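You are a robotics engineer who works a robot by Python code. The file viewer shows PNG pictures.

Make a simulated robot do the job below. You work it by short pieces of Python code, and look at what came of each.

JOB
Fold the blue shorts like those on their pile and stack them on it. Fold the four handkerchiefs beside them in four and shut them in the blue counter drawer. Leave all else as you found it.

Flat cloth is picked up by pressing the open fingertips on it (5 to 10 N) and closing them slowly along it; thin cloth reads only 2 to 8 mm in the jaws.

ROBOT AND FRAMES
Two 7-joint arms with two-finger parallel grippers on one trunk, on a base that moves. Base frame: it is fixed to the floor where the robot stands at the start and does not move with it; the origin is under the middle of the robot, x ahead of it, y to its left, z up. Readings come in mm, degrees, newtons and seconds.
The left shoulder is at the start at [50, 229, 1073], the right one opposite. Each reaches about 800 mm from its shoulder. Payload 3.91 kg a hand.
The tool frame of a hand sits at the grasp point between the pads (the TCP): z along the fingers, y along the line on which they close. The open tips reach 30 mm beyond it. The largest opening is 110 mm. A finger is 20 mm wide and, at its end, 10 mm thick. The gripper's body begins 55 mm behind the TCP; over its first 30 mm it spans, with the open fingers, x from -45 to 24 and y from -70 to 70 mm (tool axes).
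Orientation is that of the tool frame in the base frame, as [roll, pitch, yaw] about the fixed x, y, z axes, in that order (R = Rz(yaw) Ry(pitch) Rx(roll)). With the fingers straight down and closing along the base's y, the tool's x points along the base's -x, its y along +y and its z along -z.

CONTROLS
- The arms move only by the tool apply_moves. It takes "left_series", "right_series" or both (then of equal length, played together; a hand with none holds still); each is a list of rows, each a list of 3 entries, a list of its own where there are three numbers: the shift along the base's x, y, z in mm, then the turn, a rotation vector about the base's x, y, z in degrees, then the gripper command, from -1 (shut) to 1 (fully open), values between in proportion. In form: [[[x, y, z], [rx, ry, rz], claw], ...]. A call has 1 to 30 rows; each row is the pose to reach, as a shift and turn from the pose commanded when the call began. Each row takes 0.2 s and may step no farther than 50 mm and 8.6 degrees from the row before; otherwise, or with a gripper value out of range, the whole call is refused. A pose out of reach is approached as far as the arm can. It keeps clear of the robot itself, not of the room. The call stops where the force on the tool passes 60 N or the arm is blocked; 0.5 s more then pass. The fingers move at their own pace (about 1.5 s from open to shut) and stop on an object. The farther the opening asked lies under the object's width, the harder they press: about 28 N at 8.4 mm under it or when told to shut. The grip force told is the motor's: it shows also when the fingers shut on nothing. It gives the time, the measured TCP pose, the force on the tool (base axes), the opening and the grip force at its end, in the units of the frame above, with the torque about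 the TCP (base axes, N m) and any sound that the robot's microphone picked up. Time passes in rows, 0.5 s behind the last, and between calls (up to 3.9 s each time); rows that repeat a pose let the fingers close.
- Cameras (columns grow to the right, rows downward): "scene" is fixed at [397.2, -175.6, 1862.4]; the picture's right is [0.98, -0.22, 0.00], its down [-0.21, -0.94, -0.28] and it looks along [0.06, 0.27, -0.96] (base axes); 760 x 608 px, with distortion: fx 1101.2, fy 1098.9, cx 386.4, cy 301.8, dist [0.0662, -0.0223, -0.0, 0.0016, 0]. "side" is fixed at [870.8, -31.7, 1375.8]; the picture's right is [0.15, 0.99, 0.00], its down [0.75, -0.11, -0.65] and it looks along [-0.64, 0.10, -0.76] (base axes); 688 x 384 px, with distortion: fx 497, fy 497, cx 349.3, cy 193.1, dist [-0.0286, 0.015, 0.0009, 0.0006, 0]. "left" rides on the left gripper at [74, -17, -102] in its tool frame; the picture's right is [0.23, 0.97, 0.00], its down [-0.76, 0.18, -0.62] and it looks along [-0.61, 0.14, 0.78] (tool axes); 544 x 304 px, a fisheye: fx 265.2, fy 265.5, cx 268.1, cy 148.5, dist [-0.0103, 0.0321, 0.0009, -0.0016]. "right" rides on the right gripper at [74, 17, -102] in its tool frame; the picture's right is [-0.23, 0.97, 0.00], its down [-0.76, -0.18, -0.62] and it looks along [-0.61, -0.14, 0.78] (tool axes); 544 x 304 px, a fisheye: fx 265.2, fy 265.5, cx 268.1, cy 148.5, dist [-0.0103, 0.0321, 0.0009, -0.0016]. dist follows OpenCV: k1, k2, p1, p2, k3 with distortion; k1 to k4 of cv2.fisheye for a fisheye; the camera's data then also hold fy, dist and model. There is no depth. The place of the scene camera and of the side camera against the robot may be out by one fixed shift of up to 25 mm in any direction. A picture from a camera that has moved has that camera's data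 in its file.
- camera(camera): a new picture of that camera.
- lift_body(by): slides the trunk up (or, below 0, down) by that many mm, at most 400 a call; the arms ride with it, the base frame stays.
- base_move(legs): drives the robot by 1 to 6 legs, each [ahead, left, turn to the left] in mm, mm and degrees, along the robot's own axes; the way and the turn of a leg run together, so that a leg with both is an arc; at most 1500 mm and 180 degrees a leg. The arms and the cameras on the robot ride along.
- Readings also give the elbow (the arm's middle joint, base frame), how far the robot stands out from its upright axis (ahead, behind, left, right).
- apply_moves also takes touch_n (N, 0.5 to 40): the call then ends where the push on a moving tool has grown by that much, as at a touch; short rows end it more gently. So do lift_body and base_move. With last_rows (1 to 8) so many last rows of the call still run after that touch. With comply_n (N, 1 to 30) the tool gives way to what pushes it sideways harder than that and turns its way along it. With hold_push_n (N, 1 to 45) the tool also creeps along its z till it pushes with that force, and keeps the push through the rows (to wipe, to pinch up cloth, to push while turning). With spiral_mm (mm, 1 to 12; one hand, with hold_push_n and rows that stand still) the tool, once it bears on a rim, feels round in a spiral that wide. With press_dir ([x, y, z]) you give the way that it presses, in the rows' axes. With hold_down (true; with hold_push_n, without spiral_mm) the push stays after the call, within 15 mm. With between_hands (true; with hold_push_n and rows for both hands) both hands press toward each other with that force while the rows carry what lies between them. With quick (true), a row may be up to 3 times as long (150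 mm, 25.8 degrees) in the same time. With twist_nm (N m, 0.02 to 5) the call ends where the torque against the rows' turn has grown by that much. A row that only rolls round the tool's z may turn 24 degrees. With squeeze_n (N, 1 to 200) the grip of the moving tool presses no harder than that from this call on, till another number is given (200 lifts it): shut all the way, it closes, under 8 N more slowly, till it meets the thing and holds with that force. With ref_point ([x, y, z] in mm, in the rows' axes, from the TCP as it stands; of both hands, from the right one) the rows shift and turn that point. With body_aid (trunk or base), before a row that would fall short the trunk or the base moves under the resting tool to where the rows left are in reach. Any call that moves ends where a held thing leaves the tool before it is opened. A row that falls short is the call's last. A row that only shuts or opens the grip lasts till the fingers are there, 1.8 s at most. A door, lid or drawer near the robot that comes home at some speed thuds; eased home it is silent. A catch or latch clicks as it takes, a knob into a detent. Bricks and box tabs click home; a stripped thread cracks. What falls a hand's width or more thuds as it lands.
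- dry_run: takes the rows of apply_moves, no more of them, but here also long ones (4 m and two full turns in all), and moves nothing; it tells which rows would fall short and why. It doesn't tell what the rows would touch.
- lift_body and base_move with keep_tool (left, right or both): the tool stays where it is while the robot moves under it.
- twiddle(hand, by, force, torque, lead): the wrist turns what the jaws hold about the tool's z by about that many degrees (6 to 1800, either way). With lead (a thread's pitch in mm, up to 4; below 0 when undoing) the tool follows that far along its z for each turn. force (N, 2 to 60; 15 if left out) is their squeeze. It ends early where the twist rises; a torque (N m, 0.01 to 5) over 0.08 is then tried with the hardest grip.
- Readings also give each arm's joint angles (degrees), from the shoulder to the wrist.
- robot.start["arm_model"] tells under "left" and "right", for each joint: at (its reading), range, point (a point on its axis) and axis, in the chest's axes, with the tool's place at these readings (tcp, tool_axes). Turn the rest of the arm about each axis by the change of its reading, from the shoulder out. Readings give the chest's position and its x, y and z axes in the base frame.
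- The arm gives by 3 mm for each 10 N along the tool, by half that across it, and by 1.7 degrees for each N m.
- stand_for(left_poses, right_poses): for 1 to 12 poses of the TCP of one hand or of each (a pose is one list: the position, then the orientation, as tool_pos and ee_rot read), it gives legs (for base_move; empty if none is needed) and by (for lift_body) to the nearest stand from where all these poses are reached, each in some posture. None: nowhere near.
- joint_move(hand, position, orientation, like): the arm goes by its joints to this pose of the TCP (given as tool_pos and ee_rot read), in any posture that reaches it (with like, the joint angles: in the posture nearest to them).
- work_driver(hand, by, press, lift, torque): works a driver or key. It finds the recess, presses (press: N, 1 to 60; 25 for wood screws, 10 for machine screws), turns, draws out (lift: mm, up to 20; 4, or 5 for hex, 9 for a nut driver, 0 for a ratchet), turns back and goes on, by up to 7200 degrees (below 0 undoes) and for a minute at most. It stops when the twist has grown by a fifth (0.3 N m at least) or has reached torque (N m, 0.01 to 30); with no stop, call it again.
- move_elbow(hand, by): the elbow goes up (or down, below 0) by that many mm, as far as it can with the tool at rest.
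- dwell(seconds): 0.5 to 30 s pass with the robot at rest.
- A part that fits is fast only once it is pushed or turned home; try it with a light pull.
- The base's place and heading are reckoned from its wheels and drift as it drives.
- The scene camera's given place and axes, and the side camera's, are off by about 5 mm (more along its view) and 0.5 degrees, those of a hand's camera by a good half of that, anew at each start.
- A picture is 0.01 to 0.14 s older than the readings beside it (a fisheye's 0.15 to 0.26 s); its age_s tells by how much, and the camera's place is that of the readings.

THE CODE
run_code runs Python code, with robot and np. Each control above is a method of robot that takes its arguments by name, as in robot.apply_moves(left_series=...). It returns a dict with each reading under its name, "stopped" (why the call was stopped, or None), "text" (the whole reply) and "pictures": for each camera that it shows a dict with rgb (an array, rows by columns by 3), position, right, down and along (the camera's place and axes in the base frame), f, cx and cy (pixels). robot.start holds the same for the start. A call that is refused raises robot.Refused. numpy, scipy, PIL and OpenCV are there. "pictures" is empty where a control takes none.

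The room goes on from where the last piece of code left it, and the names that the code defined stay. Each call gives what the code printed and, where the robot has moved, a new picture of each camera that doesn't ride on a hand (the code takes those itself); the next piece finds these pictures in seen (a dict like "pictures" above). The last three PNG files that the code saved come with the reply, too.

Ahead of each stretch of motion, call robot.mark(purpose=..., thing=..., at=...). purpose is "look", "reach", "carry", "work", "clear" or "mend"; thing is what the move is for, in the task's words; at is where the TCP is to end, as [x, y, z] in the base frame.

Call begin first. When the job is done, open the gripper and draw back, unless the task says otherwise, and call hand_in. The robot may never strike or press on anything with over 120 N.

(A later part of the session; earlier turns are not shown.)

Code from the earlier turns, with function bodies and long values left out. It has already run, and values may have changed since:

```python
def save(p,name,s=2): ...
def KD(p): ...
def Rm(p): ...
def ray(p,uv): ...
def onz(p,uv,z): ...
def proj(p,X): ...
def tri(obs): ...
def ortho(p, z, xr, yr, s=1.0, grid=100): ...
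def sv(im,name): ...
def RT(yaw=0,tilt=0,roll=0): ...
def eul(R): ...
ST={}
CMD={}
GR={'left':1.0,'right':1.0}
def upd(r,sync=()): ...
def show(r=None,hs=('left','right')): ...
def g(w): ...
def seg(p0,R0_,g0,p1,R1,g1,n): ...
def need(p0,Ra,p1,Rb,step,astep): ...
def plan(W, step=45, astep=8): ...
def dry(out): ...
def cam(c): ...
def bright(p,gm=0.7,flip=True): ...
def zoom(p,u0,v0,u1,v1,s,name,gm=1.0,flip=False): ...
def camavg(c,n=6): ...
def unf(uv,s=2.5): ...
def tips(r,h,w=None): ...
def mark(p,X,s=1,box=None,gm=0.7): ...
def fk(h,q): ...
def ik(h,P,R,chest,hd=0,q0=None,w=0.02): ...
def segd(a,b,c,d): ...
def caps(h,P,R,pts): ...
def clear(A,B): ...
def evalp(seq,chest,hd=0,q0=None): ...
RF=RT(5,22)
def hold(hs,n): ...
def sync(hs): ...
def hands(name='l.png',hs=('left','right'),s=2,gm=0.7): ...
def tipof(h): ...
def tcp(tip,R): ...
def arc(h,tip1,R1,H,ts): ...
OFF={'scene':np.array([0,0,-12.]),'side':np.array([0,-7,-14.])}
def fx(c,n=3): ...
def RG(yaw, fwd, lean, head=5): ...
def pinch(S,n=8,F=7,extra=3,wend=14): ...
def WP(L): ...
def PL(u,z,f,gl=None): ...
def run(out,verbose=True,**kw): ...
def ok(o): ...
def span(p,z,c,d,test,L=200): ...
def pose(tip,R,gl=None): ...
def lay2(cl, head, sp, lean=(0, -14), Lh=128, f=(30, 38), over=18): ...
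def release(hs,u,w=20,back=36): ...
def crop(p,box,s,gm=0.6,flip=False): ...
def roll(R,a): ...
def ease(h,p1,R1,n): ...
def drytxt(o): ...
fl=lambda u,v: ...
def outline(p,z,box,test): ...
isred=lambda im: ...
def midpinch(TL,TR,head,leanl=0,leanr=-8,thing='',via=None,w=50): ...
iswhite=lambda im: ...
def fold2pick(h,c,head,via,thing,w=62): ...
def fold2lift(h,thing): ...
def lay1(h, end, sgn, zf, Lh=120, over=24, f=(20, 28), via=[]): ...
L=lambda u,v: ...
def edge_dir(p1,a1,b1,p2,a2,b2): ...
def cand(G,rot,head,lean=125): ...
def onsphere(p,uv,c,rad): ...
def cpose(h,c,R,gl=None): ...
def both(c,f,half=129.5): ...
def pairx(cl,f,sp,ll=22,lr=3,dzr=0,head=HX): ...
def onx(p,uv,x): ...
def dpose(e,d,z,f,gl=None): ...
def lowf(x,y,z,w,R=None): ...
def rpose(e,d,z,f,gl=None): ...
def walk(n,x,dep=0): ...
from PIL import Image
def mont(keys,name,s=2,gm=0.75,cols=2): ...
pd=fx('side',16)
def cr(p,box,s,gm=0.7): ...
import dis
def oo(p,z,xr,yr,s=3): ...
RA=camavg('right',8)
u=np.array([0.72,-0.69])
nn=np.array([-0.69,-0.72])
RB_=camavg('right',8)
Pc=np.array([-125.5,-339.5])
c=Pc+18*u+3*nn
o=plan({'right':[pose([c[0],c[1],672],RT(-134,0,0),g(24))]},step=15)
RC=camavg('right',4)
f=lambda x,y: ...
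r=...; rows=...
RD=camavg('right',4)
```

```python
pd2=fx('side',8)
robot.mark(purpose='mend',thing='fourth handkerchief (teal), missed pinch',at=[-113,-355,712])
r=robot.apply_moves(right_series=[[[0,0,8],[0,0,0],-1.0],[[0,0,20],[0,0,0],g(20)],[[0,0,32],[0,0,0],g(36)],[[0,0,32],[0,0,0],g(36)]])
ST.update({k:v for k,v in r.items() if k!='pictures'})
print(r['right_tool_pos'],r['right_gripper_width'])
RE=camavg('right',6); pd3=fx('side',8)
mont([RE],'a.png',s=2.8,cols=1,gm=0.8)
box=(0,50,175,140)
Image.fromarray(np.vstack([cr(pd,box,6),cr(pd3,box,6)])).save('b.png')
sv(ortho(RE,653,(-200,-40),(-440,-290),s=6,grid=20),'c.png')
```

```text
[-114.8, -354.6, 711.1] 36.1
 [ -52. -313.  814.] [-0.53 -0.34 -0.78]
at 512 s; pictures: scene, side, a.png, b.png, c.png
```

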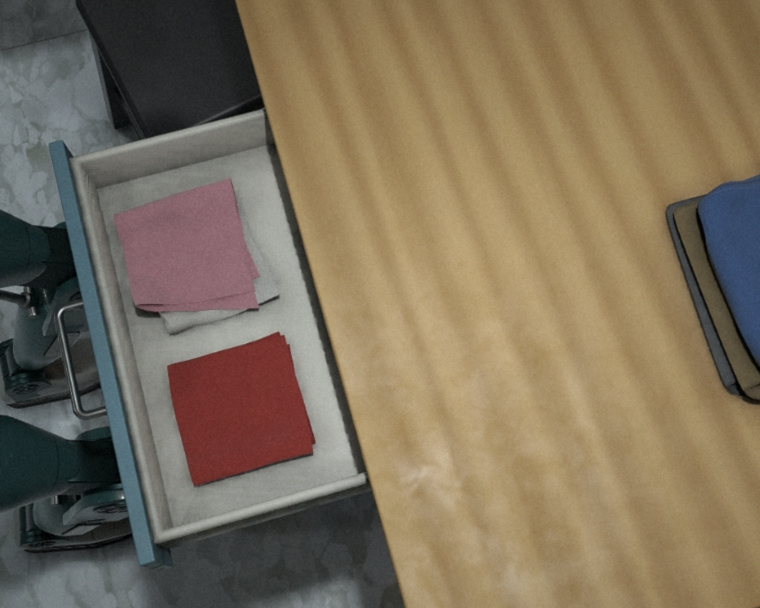

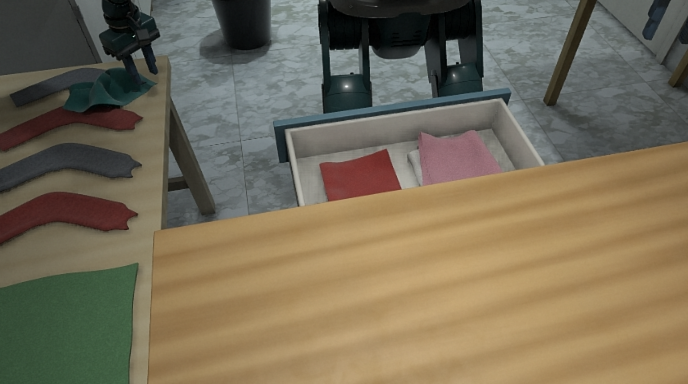

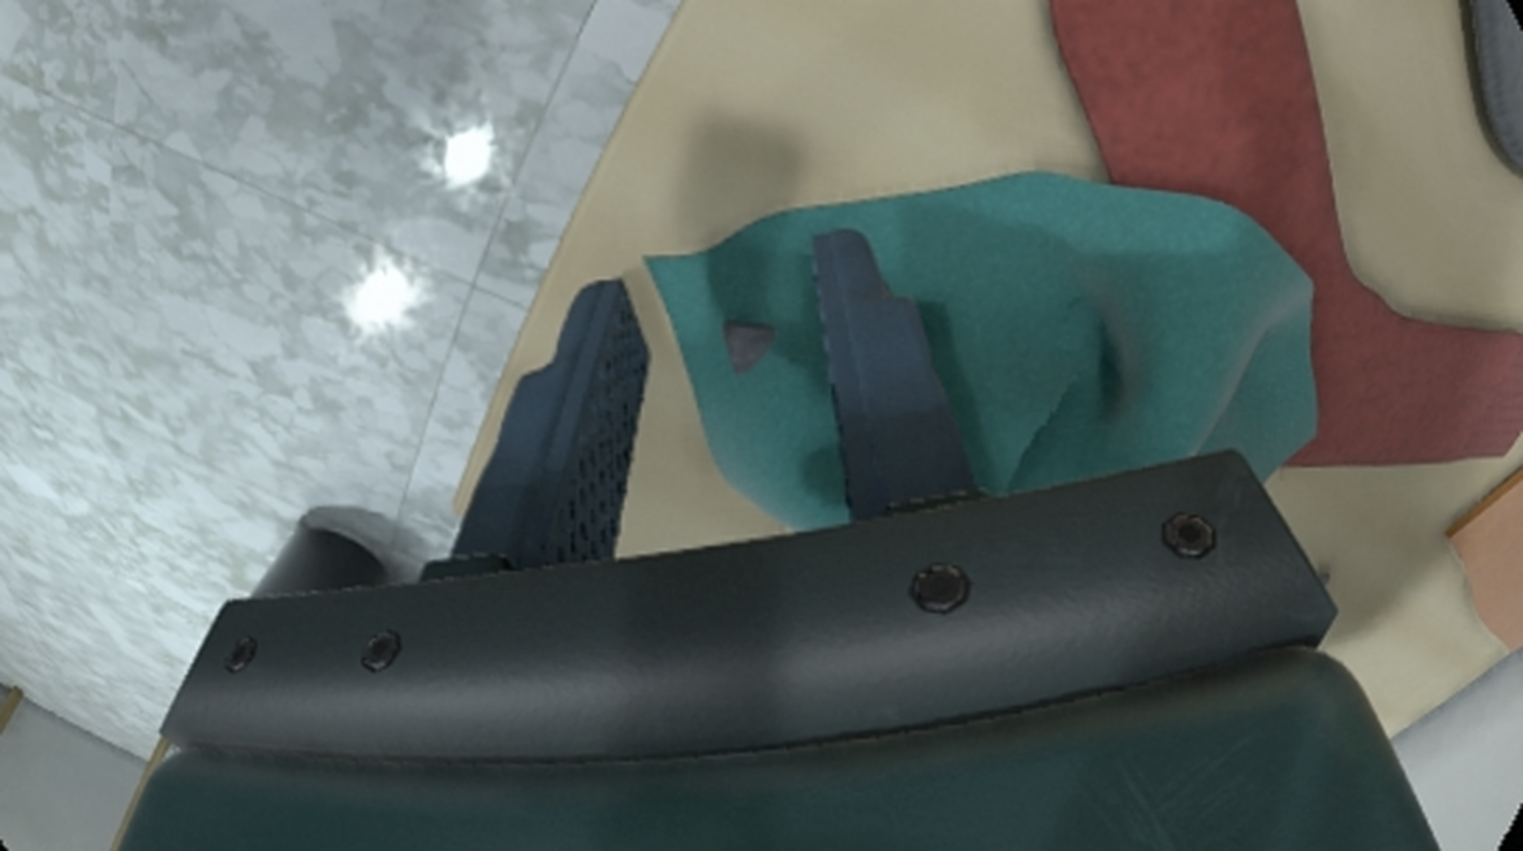

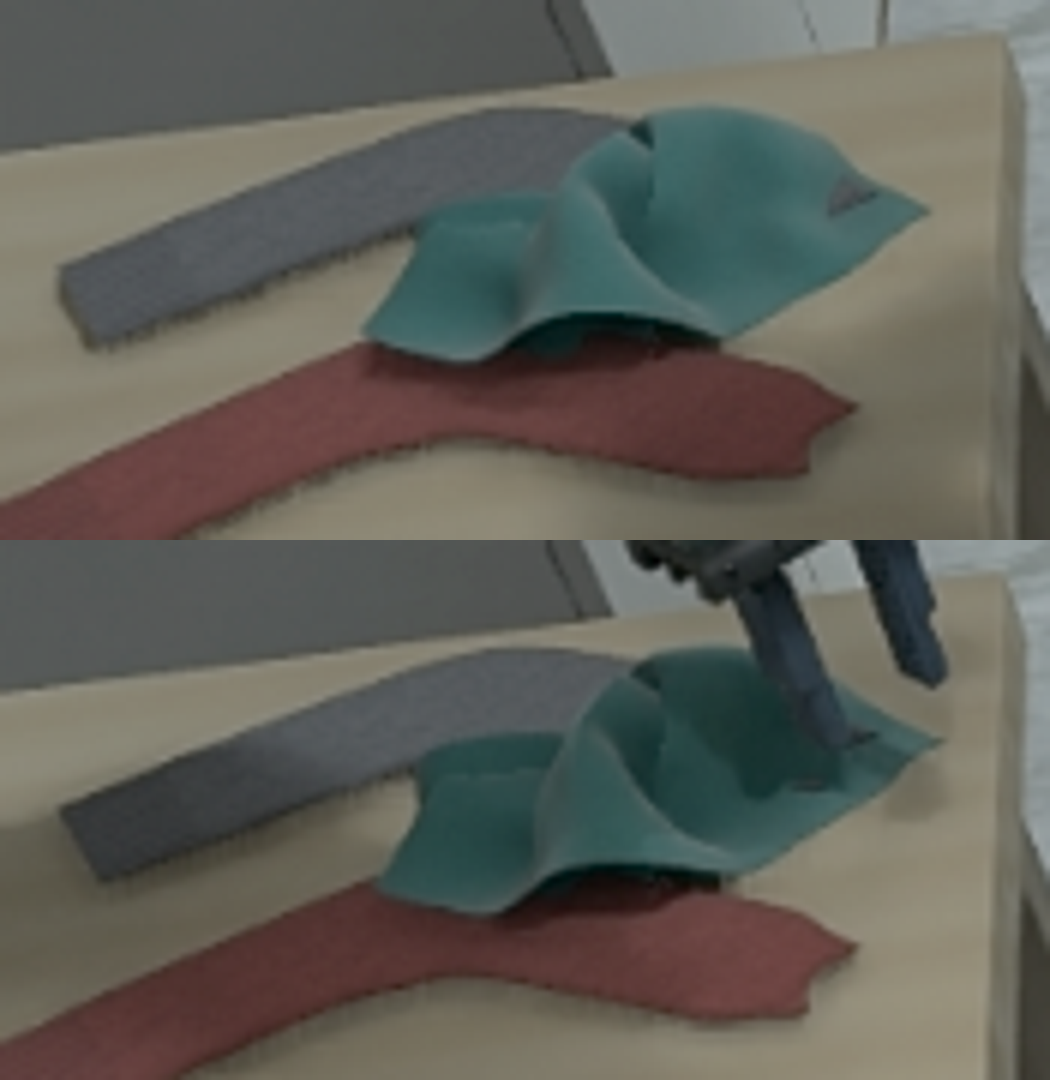

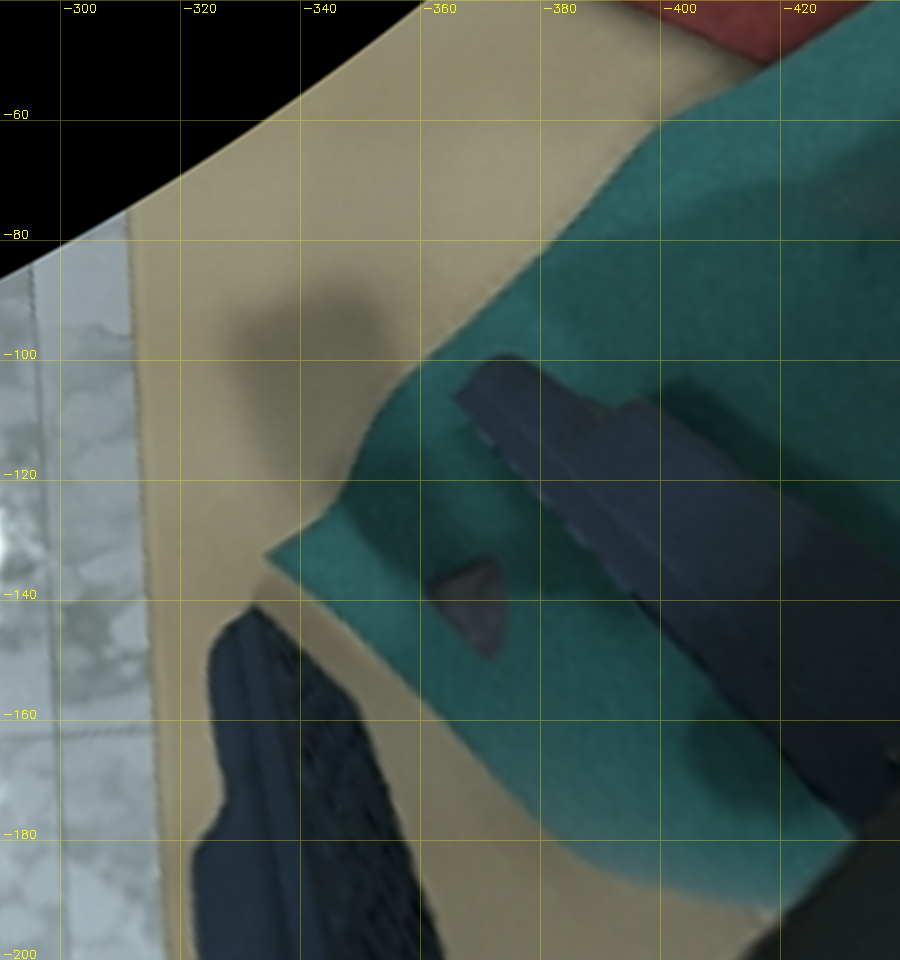

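```python
for p in ((853,342),(868,325),(900,348),(875,358)): print(np.round(onz(RD,f(*p),655),1))
Pn=onz(RE,f(644,257),652.5)[0]; print('P',Pn)
for p in ((710,252),(775,213),(900,197),(1030,172)): print('edge',np.round(onz(RE,f(*p),654),1))
for p in ((724,322),(773,325),(740,372)): print('poke',np.round(onz(RE,f(*p),655),1))
# sock motion check
def sub(p): return np.array(p['rgb'],float)[85:115,0:40].mean(2)
import cv2
a,b=sub(pd),sub(pd3)
print(cv2.phaseCorrelate(a-a.mean(),b-b.mean()))
Image.fromarray(np.hstack([cr(pd,(0,80,40,120),20),cr(pd3,(0,80,40,120),20)])).save('a.png')
```

```text
[[-109.  -376.6  655. ]]
[[-103.9 -376.7  655. ]]
[[-104.6 -386.   655. ]]
[[-109.6 -383.   655. ]]
P [-132.8 -334.5  652.5]
edge [[-122.5 -347.1  654. ]]
edge [[-105.7 -354.5  654. ]]
edge [[ -86.  -376.3  654. ]]
edge [[ -62.3 -397.8  654. ]]
poke [[-136.9 -360.   655. ]]
poke [[-131.  -370.8  655. ]]
poke [[-147.7 -371.5  655. ]]
((0.11525347972499844, -0.5831960677493235), 0.5482218793061034)
at 512 s; pictures: a.png
```

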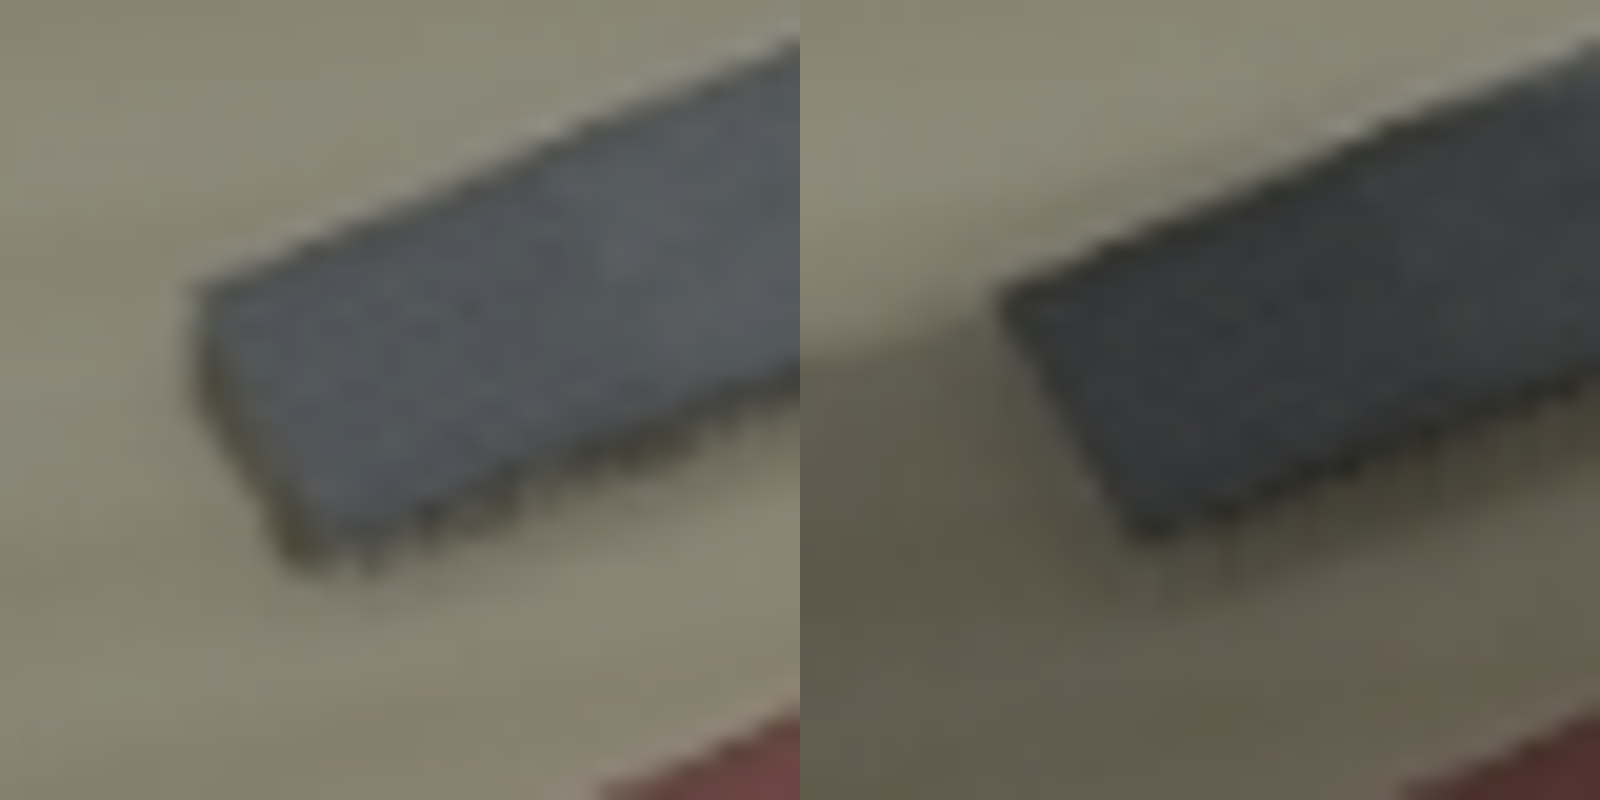

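```python
sync(('right',)); GR['right']=g(36)
print(CMD['right'][0])
Pc=Pn[:2]; c=Pc+29*u+3.0*nn
Rp=RT(-128,0,0)
robot.mark(purpose='mend',thing='fourth handkerchief (teal), pinch its corner again',at=[c[0],c[1],682])
o=plan({'right':[pose([c[0],c[1],668],Rp,g(28)),pose([c[0],c[1],655],Rp,g(28))]},step=8)
r=run(o)
rows=[[[0,0,-1],[0,0,0],g(28)] for i in range(4)]+[[[0,0,-1],[0,0,0],g(w)] for w in (24.5,24.5,21,21,17.5,17.5,14,14)]+[[[0,0,-1],[0,0,0],-1.0]]*4
r=robot.apply_moves(right_series=rows,hold_push_n=7,press_dir=[0,0,-1])
print(r['right_tool_pos'],r['right_force'],r['right_moment'],r['right_gripper_width'],r['right_grip_force'],r['stopped'])
GR['right']=-1.0
robot.mark(purpose='carry',thing='fourth handkerchief (teal)',at=[c[0],c[1]-20,760])
r=robot.apply_moves(right_series=[[[0,-2*i,z],[0,0,0],-1.0] for i,z in enumerate((6,16,30,48,66,80))])
ST.update({k:v for k,v in r.items() if k!='pictures'}); sync(('right',))
print(r['right_tool_pos'],r['right_gripper_width'],r['right_force'])
RF=camavg('right',4); pd4=fx('side',6)
mont([RF],'a.png',s=2.8,cols=1,gm=0.8)
Image.fromarray(cr(pd4,(0,0,200,150),6)).save('b.png')
```

```text
[-114.8 -354.6  711.1]
Traceback (most recent call last):
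  File "code178", line 8, in <module>
    r=run(o)
  File "code38", line 6, in run
    r=robot.apply_moves(**{h+'_series':rows(h,out[h][a:a+sz]) for h in out},**kw)
                                       ~~~~^^^^^^^^^^^^^^^^^^
TypeError: 'list' object is not callable
at 512 s; pictures: none, as the robot has not moved
```

```python
from scipy.spatial.transform import Rotation as Rot_
def rows(h,ps):
    p0,R0=CMD[h]
    return [[[float(v) for v in (p-p0)],[float(v) for v in (R*R0.inv()).as_rotvec(degrees=True)],float(gg)] for p,R,gg in ps]
import types
def gnames(code):
    s=set(code.co_names)
    for c_ in code.co_consts:
        if isinstance(c_,types.CodeType): s|=gnames(c_)
    return s
for n_ in ['plan','run','ok','drytxt','hold','pinch','midpinch','lay2','release','lowf','dpose','rpose','evalp','pose','RT','RG','tcp','tipof','sync','show','ortho','tri','onz','proj','onsphere','edge_dir','camavg','fx','hands']:
    fn=globals()[n_]
    print(n_,{k_:type(globals()[k_]).__name__ for k_ in gnames(fn.__code__) if k_ in globals() and k_ not in('np','robot')})
dis.dis(run)
```

```text
w {'ST': 'dict'}
ortho {'cv2': 'module', 'proj': 'function'}
tri {'ray': 'function'}
onz {'ray': 'function'}
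proj {'KD': 'function', 'T': 'ndarray', 'Rm': 'function'}
onsphere {'ray': 'function'}
edge_dir {'ray': 'function'}
camavg {'cam': 'function'}
fx {'camavg': 'function', 'OFF': 'dict'}
hands {'camavg': 'function', 'save': 'function', 'bright': 'function'}
   2            RESUME                   0

   3            LOAD_GLOBAL              1 (len + NULL)
                LOAD_GLOBAL              3 (next + NULL)
                LOAD_GLOBAL              5 (iter + NULL)
                LOAD_FAST                0 (out)
                LOAD_ATTR                7 (values + NULL|self)
                CALL                     0
                CALL                     1
                CALL                     1
                CALL                     1
                STORE_FAST               3 (n)

   4            LOAD_GLOBAL              9 (int + NULL)
                LOAD_GLOBAL             10 (np)
                LOAD_ATTR               13 (ceil + NULL|self)
                LOAD_FAST                3 (n)
                LOAD_CONST               1 (30)
                BINARY_OP               11 (/)
                CALL                     1
                CALL                     1
                STORE_FAST               4 (k)
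                LOAD_GLOBAL              9 (int + NULL)
                LOAD_GLOBAL             10 (np)
                LOAD_ATTR               13 (ceil + NULL|self)
                LOAD_FAST_LOAD_FAST     52 (n, k)
                BINARY_OP               11 (/)
                CALL                     1
                CALL                     1
                STORE_FAST               5 (sz)

   5            LOAD_GLOBAL             15 (range + NULL)
                LOAD_CONST               2 (0)
                LOAD_FAST_LOAD_FAST     53 (n, sz)
                CALL                     3
                GET_ITER
        L1:     FOR_ITER               214 (to L12)
                STORE_FAST               6 (a)

   6            LOAD_GLOBAL             16 (robot)
                LOAD_ATTR               18 (apply_moves)
                PUSH_NULL
                LOAD_CONST              12 (())
                BUILD_MAP                0
                LOAD_FAST                0 (out)
                GET_ITER
                LOAD_FAST_AND_CLEAR      7 (h)
                SWAP                     2
        L2:     BUILD_MAP                0
                SWAP                     2
                GET_ITER
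        L3:     FOR_ITER                25 (to L4)
                STORE_FAST_LOAD_FAST   119 (h, h)
                LOAD_CONST               3 ('_series')
                BINARY_OP                0 (+)
                LOAD_GLOBAL             21 (rows + NULL)
                LOAD_FAST_LOAD_FAST    112 (h, out)
                LOAD_FAST                7 (h)
                BINARY_SUBSCR
                LOAD_FAST_LOAD_FAST    102 (a, a)
                LOAD_FAST                5 (sz)
                BINARY_OP                0 (+)
                BINARY_SLICE
                CALL                     2
                MAP_ADD                  2
                JUMP_BACKWARD           27 (to L3)
        L4:     END_FOR
                POP_TOP
        L5:     SWAP                     2
                STORE_FAST               7 (h)
                DICT_MERGE               1
                LOAD_FAST                2 (kw)
                DICT_MERGE               1
                CALL_FUNCTION_EX         1
                STORE_FAST               8 (r)

   7            LOAD_FAST                0 (out)
                GET_ITER
        L6:     FOR_ITER                37 (to L7)
                STORE_FAST               7 (h)

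   8            LOAD_FAST_LOAD_FAST      7 (out, h)
                BINARY_SUBSCR
                LOAD_FAST_LOAD_FAST    102 (a, a)
                LOAD_FAST                5 (sz)
                BINARY_OP                0 (+)
                BINARY_SLICE
                LOAD_CONST               4 (-1)
                BINARY_SUBSCR
                UNPACK_SEQUENCE          3
                STORE_FAST_STORE_FAST  154 (p, R)
                STORE_FAST_LOAD_FAST   185 (gg, p)
                LOAD_FAST               10 (R)
                BUILD_TUPLE              2
                LOAD_GLOBAL             22 (CMD)
                LOAD_FAST                7 (h)
                STORE_SUBSCR
                LOAD_FAST               11 (gg)
                LOAD_GLOBAL             24 (GR)
                LOAD_FAST                7 (h)
                STORE_SUBSCR
                JUMP_BACKWARD           39 (to L6)

   7    L7:     END_FOR
                POP_TOP

   9            LOAD_GLOBAL             27 (upd + NULL)
                LOAD_FAST                8 (r)
                CALL                     1
                POP_TOP

  10            LOAD_FAST                8 (r)
                LOAD_CONST               5 ('stopped')
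                BINARY_SUBSCR
                TO_BOOL
                POP_JUMP_IF_TRUE        11 (to L8)
                LOAD_CONST               6 ('out of reach')
                LOAD_FAST                8 (r)
                LOAD_CONST               7 ('text')
                BINARY_SUBSCR
                CONTAINS_OP              0
                POP_JUMP_IF_TRUE         2 (to L8)
                JUMP_BACKWARD          139 (to L1)

  11    L8:     LOAD_GLOBAL             27 (upd + NULL)
                LOAD_FAST                8 (r)
                LOAD_GLOBAL             29 (tuple + NULL)
                LOAD_FAST                0 (out)
                CALL                     1
                CALL                     2
                POP_TOP
                LOAD_CONST               8 (True)
                LOAD_FAST                8 (r)
                LOAD_CONST               9 ('bad')
                STORE_SUBSCR

  12            LOAD_FAST                0 (out)
                GET_ITER
        L9:     FOR_ITER                41 (to L11)
                STORE_FAST               7 (h)

  13            LOAD_GLOBAL             24 (GR)
                LOAD_FAST                7 (h)
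                BINARY_SUBSCR
                LOAD_CONST              10 (-0.99)
                COMPARE_OP             148 (bool(>))
                POP_JUMP_IF_TRUE         2 (to L10)
                JUMP_BACKWARD           18 (to L9)
       L10:     LOAD_GLOBAL             31 (g + NULL)
                LOAD_FAST_LOAD_FAST    135 (r, h)
                LOAD_CONST              11 ('_gripper_width')
                BINARY_OP                0 (+)
                BINARY_SUBSCR
                CALL                     1
                LOAD_GLOBAL             24 (GR)
                LOAD_FAST                7 (h)
                STORE_SUBSCR
                JUMP_BACKWARD           43 (to L9)

  12   L11:     END_FOR
                POP_TOP

  14            LOAD_CONST               8 (True)
                STORE_FAST               1 (verbose)
                POP_TOP
                JUMP_FORWARD             2 (to L13)

   5   L12:     END_FOR
                POP_TOP

  15   L13:     LOAD_FAST                1 (verbose)
                TO_BOOL
                POP_JUMP_IF_FALSE       21 (to L14)
                LOAD_GLOBAL             33 (show + NULL)
                LOAD_FAST_CHECK          8 (r)
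                LOAD_GLOBAL             29 (tuple + NULL)
                LOAD_FAST                0 (out)
                CALL                     1
                CALL                     2
                POP_TOP

  16   L14:     LOAD_FAST_CHECK          8 (r)
                RETURN_VALUE

  --   L15:     SWAP                     2
                POP_TOP

   6            SWAP                     2
                STORE_FAST               7 (h)
                RERAISE                  0
ExceptionTable:
  L2 to L5 -> L15 [7]
at 512 s; pictures: none, as the robot has not moved
```

```python
for n_ in ['plan','run','ok','drytxt','hold','pinch','midpinch','lay2','release','lowf','dpose','rpose','evalp','pose','RT','RG','tcp','tipof','sync','upd']:
    fn=globals()[n_]
    print(n_,{k_:type(globals()[k_]).__name__[:4] for k_ in gnames(fn.__code__) if k_ in globals() and k_ not in('np','robot')})
print(rows('right',o['right'])[:2],rows('right',o['right'])[-1])
print(OFF)
```

```text
plan {'need': 'func', 'CMD': 'dict', 'GR': 'dict', 'seg': 'func'}
run {'upd': 'func', 'show': 'func', 'g': 'func', 'rows': 'func', 'CMD': 'dict', 'GR': 'dict'}
ok {'rows': 'func'}
drytxt {'rows': 'func'}
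hold {'CMD': 'dict', 'GR': 'dict'}
pinch {'run': 'func', 'sync': 'func', 'g': 'func', 'CMD': 'dict', 'GR': 'dict'}
midpinch {'RG': 'func', 'tcp': 'func', 'g': 'func', 'plan': 'func', 'pose': 'func', 'CMD': 'dict', 'pinch': 'func', 'dz': 'ndar', 'ok': 'func', 'mark': 'func', 'ZR': 'floa', 'run': 'func', 'sync': 'func', 'hold': 'func', 'ZL': 'floa', 'tipof': 'func'}
lay2 {'RG': 'func', 'ZL': 'floa', 'pose': 'func', 'ZR': 'floa', 'dz': 'ndar'}
release {'g': 'func', 'dz': 'ndar', 'CMD': 'dict'}
lowf {'Re': 'Rota', 'g': 'func', 'pose': 'func'}
dpose {'RT': 'func', 'Vd': 'ndar', 'pose': 'func', 'dz': 'ndar', 'HD': 'floa'}
rpose {'RT': 'func', 'Vd': 'ndar', 'pose': 'func', 'dz': 'ndar', 'HD': 'floa'}
evalp {'clear': 'func', 'ik': 'func', 'caps': 'func'}
pose {'tcp': 'func'}
RT {'Rot': 'type', 'R0': 'Rota'}
RG {'Rot': 'type', 'RT': 'func'}
tcp {}
tipof {'CMD': 'dict'}
sync {'ST': 'dict', 'CMD': 'dict'}
upd {'ST': 'dict', 'Rot': 'type', 'clear': 'func', 'CMD': 'dict'}
[[[0.4049999999999869, -1.0349999999999682, -6.550000000000068], [0.0, 0.0, 3.0000000000000124], -0.4181818181818182], [[0.8099999999999881, -2.069999999999993, -13.100000000000023], [0.0, 0.0, 6.000000000000009], -0.49090909090909096]] [[0.8099999999999881, -2.069999999999993, -26.100000000000023], [0.0, 0.0, 6.000000000000009], -0.49090909090909096]
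{'scene': array([  0.,   0., -12.]), 'side': array([  0.,  -7., -14.])}
at 512 s; pictures: none, as the robot has not moved
```

```python
robot.mark(purpose='mend',thing='fourth handkerchief (teal), pinch its corner again',at=[c[0],c[1],682])
o=plan({'right':[pose([c[0],c[1],668],Rp,g(28)),pose([c[0],c[1],654],Rp,g(28))]},step=8)
r=run(o)
rw=[[[0,0,-1],[0,0,0],g(28)] for i in range(4)]+[[[0,0,-1],[0,0,0],g(w)] for w in (24.5,24.5,21,21,17.5,17.5,14,14)]+[[[0,0,-1],[0,0,0],-1.0]]*4
r=robot.apply_moves(right_series=rw,hold_push_n=7,press_dir=[0,0,-1])
print(r['right_tool_pos'],r['right_force'],r['right_moment'],r['right_gripper_width'],r['right_grip_force'],r['stopped'])
GR['right']=-1.0
robot.mark(purpose='carry',thing='fourth handkerchief (teal)',at=[c[0],c[1]-10,760])
r=robot.apply_moves(right_series=[[[0,-2*i,z],[0,0,0],-1.0] for i,z in enumerate((6,16,30,48,66,80))])
upd(r,('right',))
print(r['right_tool_pos'],r['right_gripper_width'],r['right_force'])
RF=camavg('right',4); pd4=fx('side',6)
mont([RF],'a.png',s=2.8,cols=1,gm=0.8)
Image.fromarray(cr(pd4,(0,0,200,150),6)).save('b.png')
```

```text
right pos [-113.6, -356.9, 684.4] rot [-179.9, 0.0, 51.8] F [0.0, -0.3, 0.1] w 28.0 gf 0.0 elb [-205.8, -228.2, 1130.0]
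  > right joints allow a turn about the tool's z of: [270.0, -70.0]
  > stops so far: 1
[-113.6, -357.0, 682.0] [0.2, 0.4, 6.0] [-0.01, -0.01, 0.0] 0.0 22.3 None
[-113.7, -366.2, 759.9] 0.0 [0.0, -0.3, 0.0]
 [ -55. -318.  863.] [-0.49 -0.39 -0.78]
at 520 s; pictures: scene, side, a.png, b.png
```

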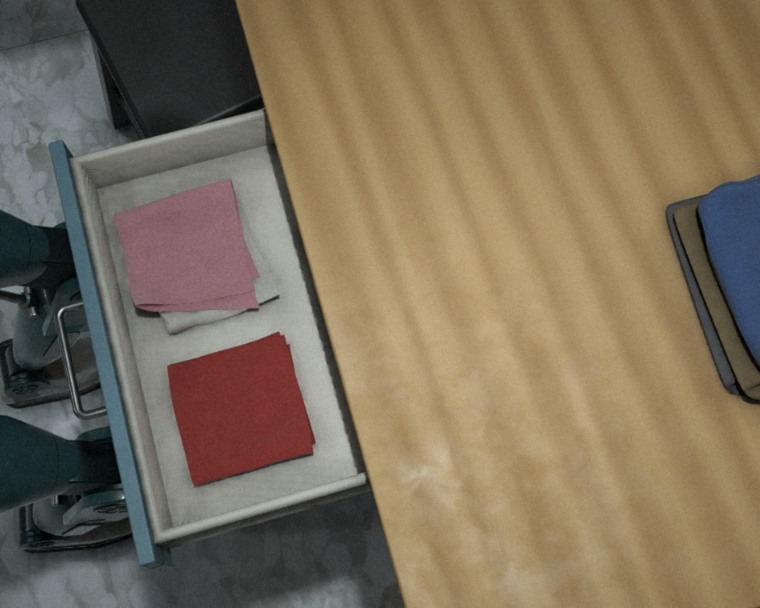

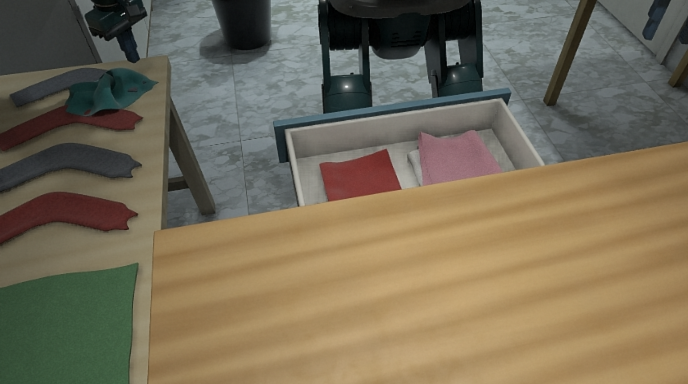

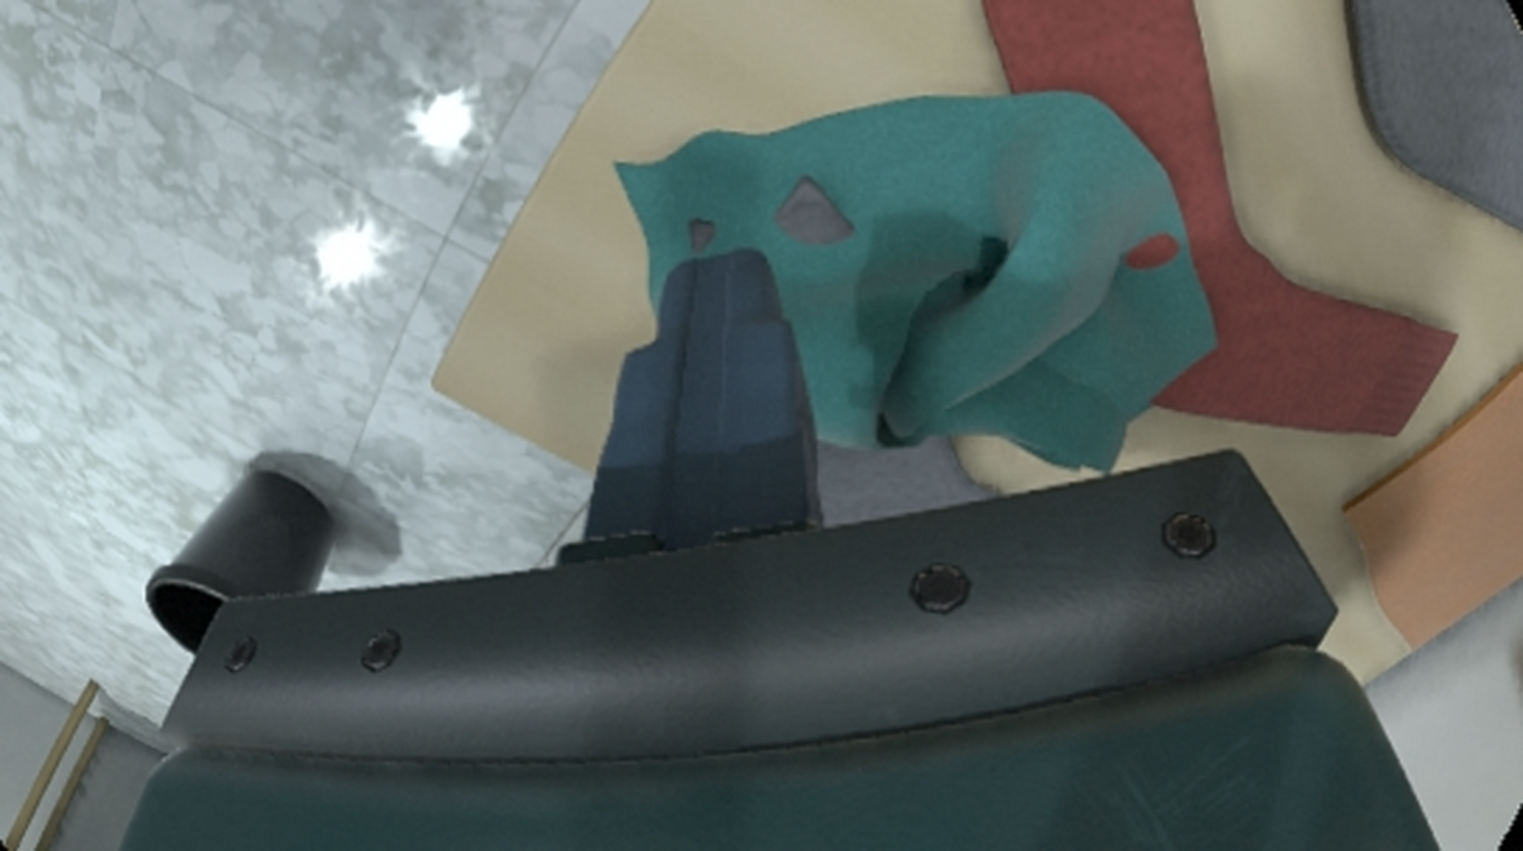

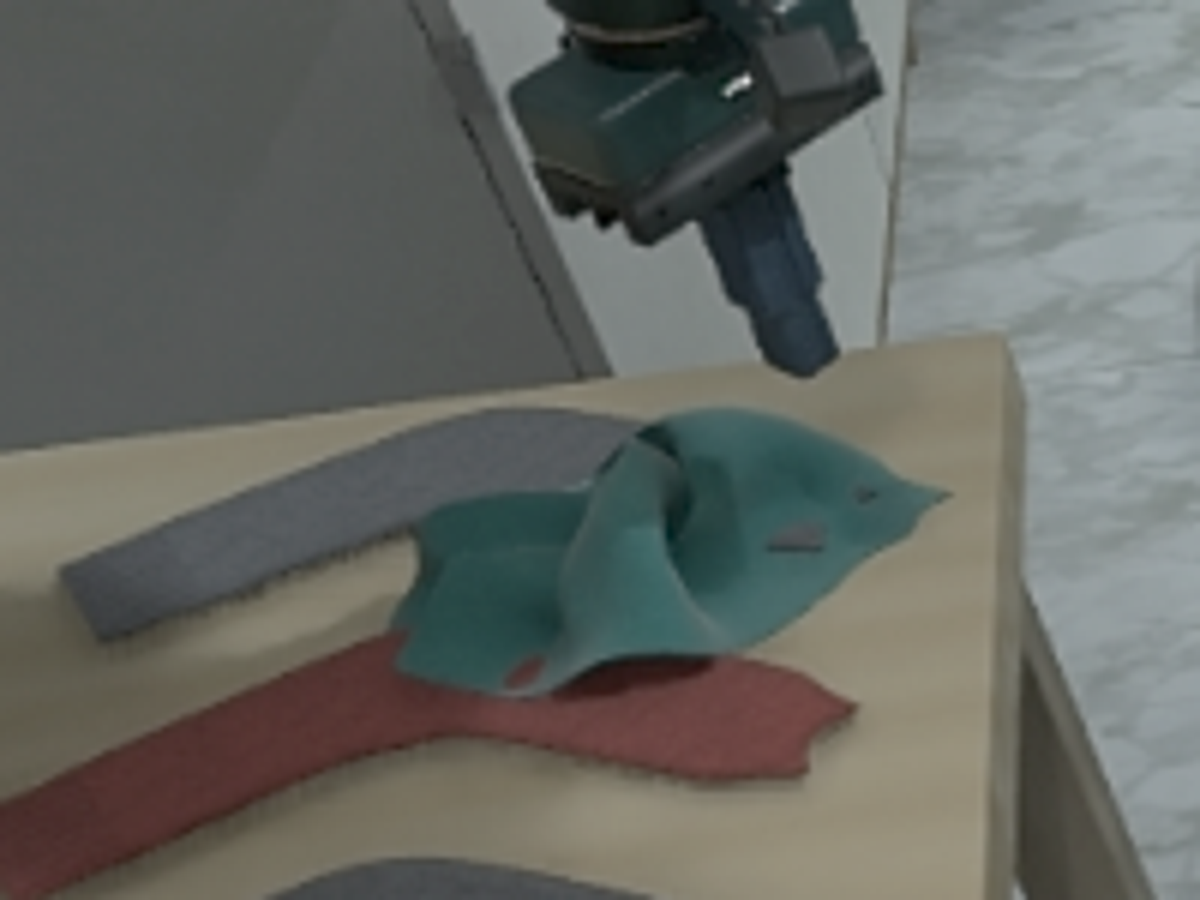

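```python
sv(ortho(RF,653,(-220,-20),(-500,-300),s=5,grid=20),'c.png')
print(onz(RF,f(614,162),653))
print(r['text'][:900])
dis.dis(pinch)
```

```text
[[-136.6 -331.6  653. ]]
clock: 520.1
left_tool_pos: [307.0, 520.5, 987.6]
left_ee_rot: [-179.8, 5.1, 160.0]
left_force: [-0.2, -0.3, -0.1]
left_moment: [0.01, -0.03, 0.02]
left_gripper_width: 40.0
left_grip_force: 0.0
left_joint angles: [98.7, 77.1, -89.7, 129.8, 94.5, -91.2, 32.9]
left_elbow: [95.9, 753.0, 1145.9]
right_tool_pos: [-113.7, -366.2, 759.9]
right_ee_rot: [179.9, 0.1, 52.1]
right_force: [0.0, -0.3, 0.0]
right_moment: [0.04, -0.01, -0.01]
right_gripper_width: 0.0
right_grip_force: 22.2
right_joint angles: [68.6, 137.6, -132.1, 99.6, -76.2, 32.7, -104.1]
right_elbow: [-200.9, -222.0, 1200.1]
right joints allow a turn about the tool's z of: [360.0, -70.0]
trunk travel left (down, up): [-352.0, 151.0]
robot x, y, heading: [-40.8, 226.6, -0.3]
stands out: [390.0, 300.0, 590.0, 640.0]
chest position: [-41.8, 226.6, 1132.3]
chest axes: [[1.0, -0.0006, -0.0001], [0.0006, 1.0, 0.0], [0.0001, 0.0, 1.0]]
stop
  7           RESUME                   0

  8           BUILD_MAP                0
              STORE_FAST               5 (o)

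  9           LOAD_FAST                0 (S)
              GET_ITER
      L1:     FOR_ITER               176 (to L4)
              STORE_FAST               6 (h)

 10           LOAD_GLOBAL              0 (GR)
              LOAD_FAST                6 (h)
              BINARY_SUBSCR
              LOAD_CONST               1 (1)
              BINARY_OP                0 (+)
              LOAD_CONST               2 (55)
              BINARY_OP                5 (*)
              STORE_FAST               7 (w0)
              LOAD_GLOBAL              2 (CMD)
              LOAD_FAST                6 (h)
              BINARY_SUBSCR
              UNPACK_SEQUENCE          2
              STORE_FAST_STORE_FAST  137 (p, R)
              BUILD_LIST               0
              STORE_FAST              10 (L)

 11           LOAD_GLOBAL              5 (range + NULL)
              LOAD_CONST               1 (1)
              LOAD_FAST                1 (n)
              LOAD_CONST               1 (1)
              BINARY_OP                0 (+)
              CALL                     2
              GET_ITER
      L2:     FOR_ITER                84 (to L3)
              STORE_FAST              11 (i)

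 12           LOAD_FAST_LOAD_FAST    177 (i, n)
              BINARY_OP               11 (/)
              STORE_FAST_LOAD_FAST   199 (t, w0)
              LOAD_FAST_LOAD_FAST     71 (wend, w0)
              BINARY_OP               10 (-)
              LOAD_FAST               12 (t)
              BINARY_OP                5 (*)
              BINARY_OP                0 (+)
              STORE_FAST_LOAD_FAST   218 (w, L)
              LOAD_ATTR                7 (append + NULL|self)
              LOAD_FAST                8 (p)
              LOAD_GLOBAL              8 (np)
              LOAD_ATTR               11 (array + NULL|self)
              LOAD_FAST_LOAD_FAST      6 (S, h)
              BINARY_SUBSCR
              LOAD_GLOBAL             12 (float)
              CALL                     2
              LOAD_FAST_LOAD_FAST    125 (w0, w)
              BINARY_OP               10 (-)
              BINARY_OP                5 (*)
              LOAD_FAST                7 (w0)
              LOAD_CONST               3 (5)
              BINARY_OP               10 (-)
              BINARY_OP               11 (/)
              BINARY_OP                0 (+)
              LOAD_FAST                9 (R)
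              LOAD_GLOBAL             15 (g + NULL)
              LOAD_FAST               13 (w)
              CALL                     1
              BUILD_TUPLE              3
              CALL                     1
              POP_TOP
              JUMP_BACKWARD           86 (to L2)

 11   L3:     END_FOR
              POP_TOP

 13           LOAD_FAST_LOAD_FAST    168 (L, p)
              LOAD_GLOBAL              8 (np)
              LOAD_ATTR               11 (array + NULL|self)
              LOAD_FAST_LOAD_FAST      6 (S, h)
              BINARY_SUBSCR
              LOAD_GLOBAL             12 (float)
              CALL                     2
              BINARY_OP                0 (+)
              LOAD_FAST                9 (R)
              LOAD_CONST               4 (-1.0)
              BUILD_TUPLE              3
              BUILD_LIST               1
              LOAD_FAST                3 (extra)
              BINARY_OP                5 (*)
              BINARY_OP                0 (+)
              LOAD_FAST_LOAD_FAST     86 (o, h)
              STORE_SUBSCR
              JUMP_BACKWARD          178 (to L1)

  9   L4:     END_FOR
              POP_TOP

 14           LOAD_GLOBAL             17 (run + NULL)
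              LOAD_FAST_LOAD_FAST     82 (o, F)
              BUILD_LIST               0
              LOAD_CONST               5 ((0, 0, -1))
              LIST_EXTEND              1
              LOAD_CONST               6 (('hold_push_n', 'press_dir'))
              CALL_KW                  3
              STORE_FAST              14 (r)
              LOAD_GLOBAL             19 (sync + NULL)
              LOAD_GLOBAL             21 (tuple + NULL)
              LOAD_FAST                0 (S)
              CALL                     1
              CALL                     1
              POP_TOP
              LOAD_FAST               14 (r)
              RETURN_VALUE
at 520 s; pictures: c.png
```

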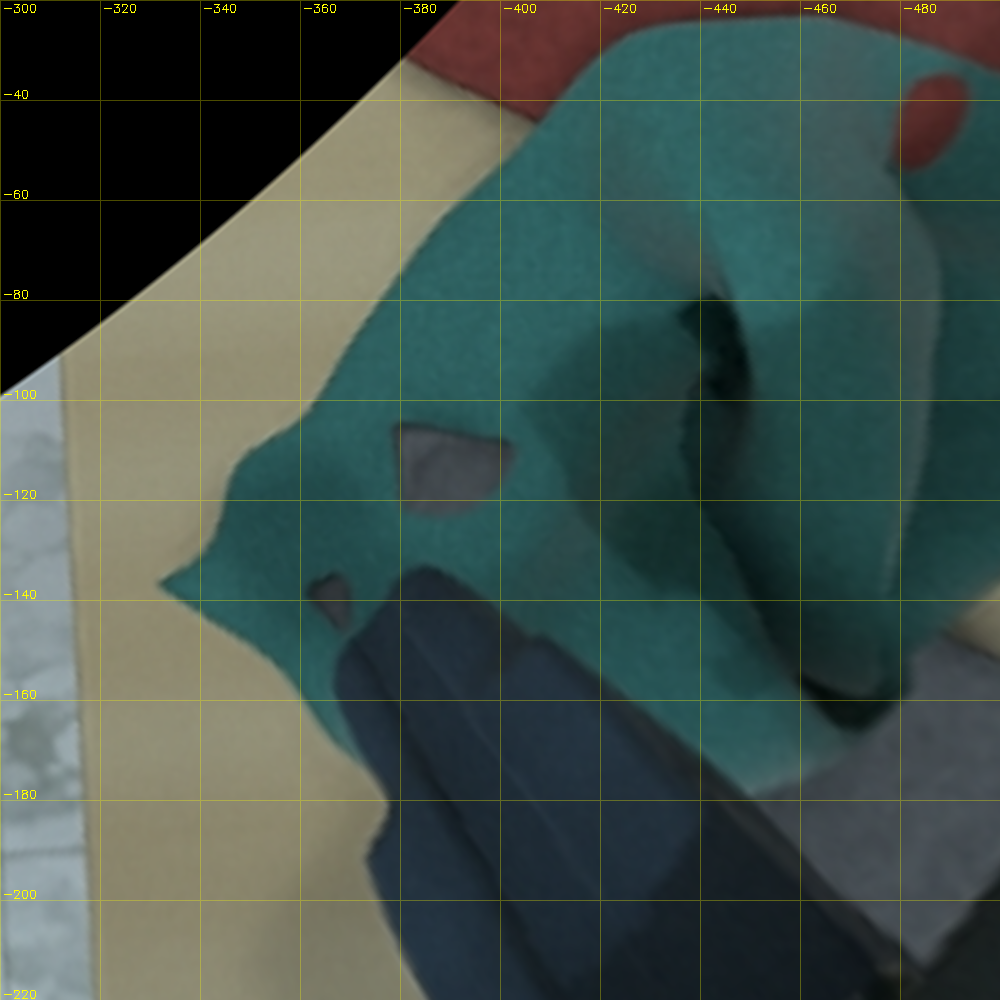

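```python
Pc=np.array([-136.6,-331.6]); u=np.array([0.78,-0.625]); nn=np.array([-0.625,-0.78])
c=Pc+39*u+12*nn
Rp=RT(-128.7,0,0)
robot.mark(purpose='mend',thing='fourth handkerchief (teal), wider pinch at its corner',at=[c[0],c[1],682])
o=plan({'right':[pose([c[0],c[1],690],Rp,g(46)),pose([c[0],c[1],666],Rp,g(46)),pose([c[0],c[1],654],Rp,g(46))]},step=10)
r=run(o)
r=run(hold(('right',),5),hold_push_n=7,press_dir=[0,0,-1]); sync(('right',))
print(r['right_moment'])
RG1=camavg('right',2)
r=pinch({'right':list(-u*20.5)+[0]},n=10,F=7,extra=3,wend=14)
print(r['right_moment'])
RG2=camavg('right',2)
mont([RG1,RG2],'a.png',s=2.4,cols=1,gm=0.8)
```

```text
right pos [-113.5, -365.8, 683.7] rot [180.0, 0.0, 51.1] F [0.0, -0.2, 0.2] w 45.6 gf 0.1 elb [-199.0, -234.0, 1131.0]
  > right joints allow a turn about the tool's z of: [270.0, -70.0]
  > stops so far: 1
right pos [-113.8, -365.4, 682.1] rot [179.8, 0.0, 51.2] F [0.1, 0.1, 6.1] w 45.6 gf 0.0 elb [-199.0, -235.1, 1129.0]
  > right joints allow a turn about the tool's z of: [270.0, -70.0]
  > stops so far: 1
[-0.01, -0.01, 0.0]
right pos [-128.9, -353.7, 682.0] rot [179.9, 0.1, 51.1] F [0.5, -1.6, 6.9] w 2.2 gf 28.6 elb [-210.9, -223.2, 1129.1]
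  > right joints allow a turn about the tool's z of: [270.0, -70.0]
  > stops so far: 1
[-0.07, -0.03, 0.0]
 [ -55. -318.  785.] [-0.49 -0.39 -0.78]
 [ -70. -306.  785.] [-0.49 -0.39 -0.78]
at 526 s; pictures: scene, side, a.png
```

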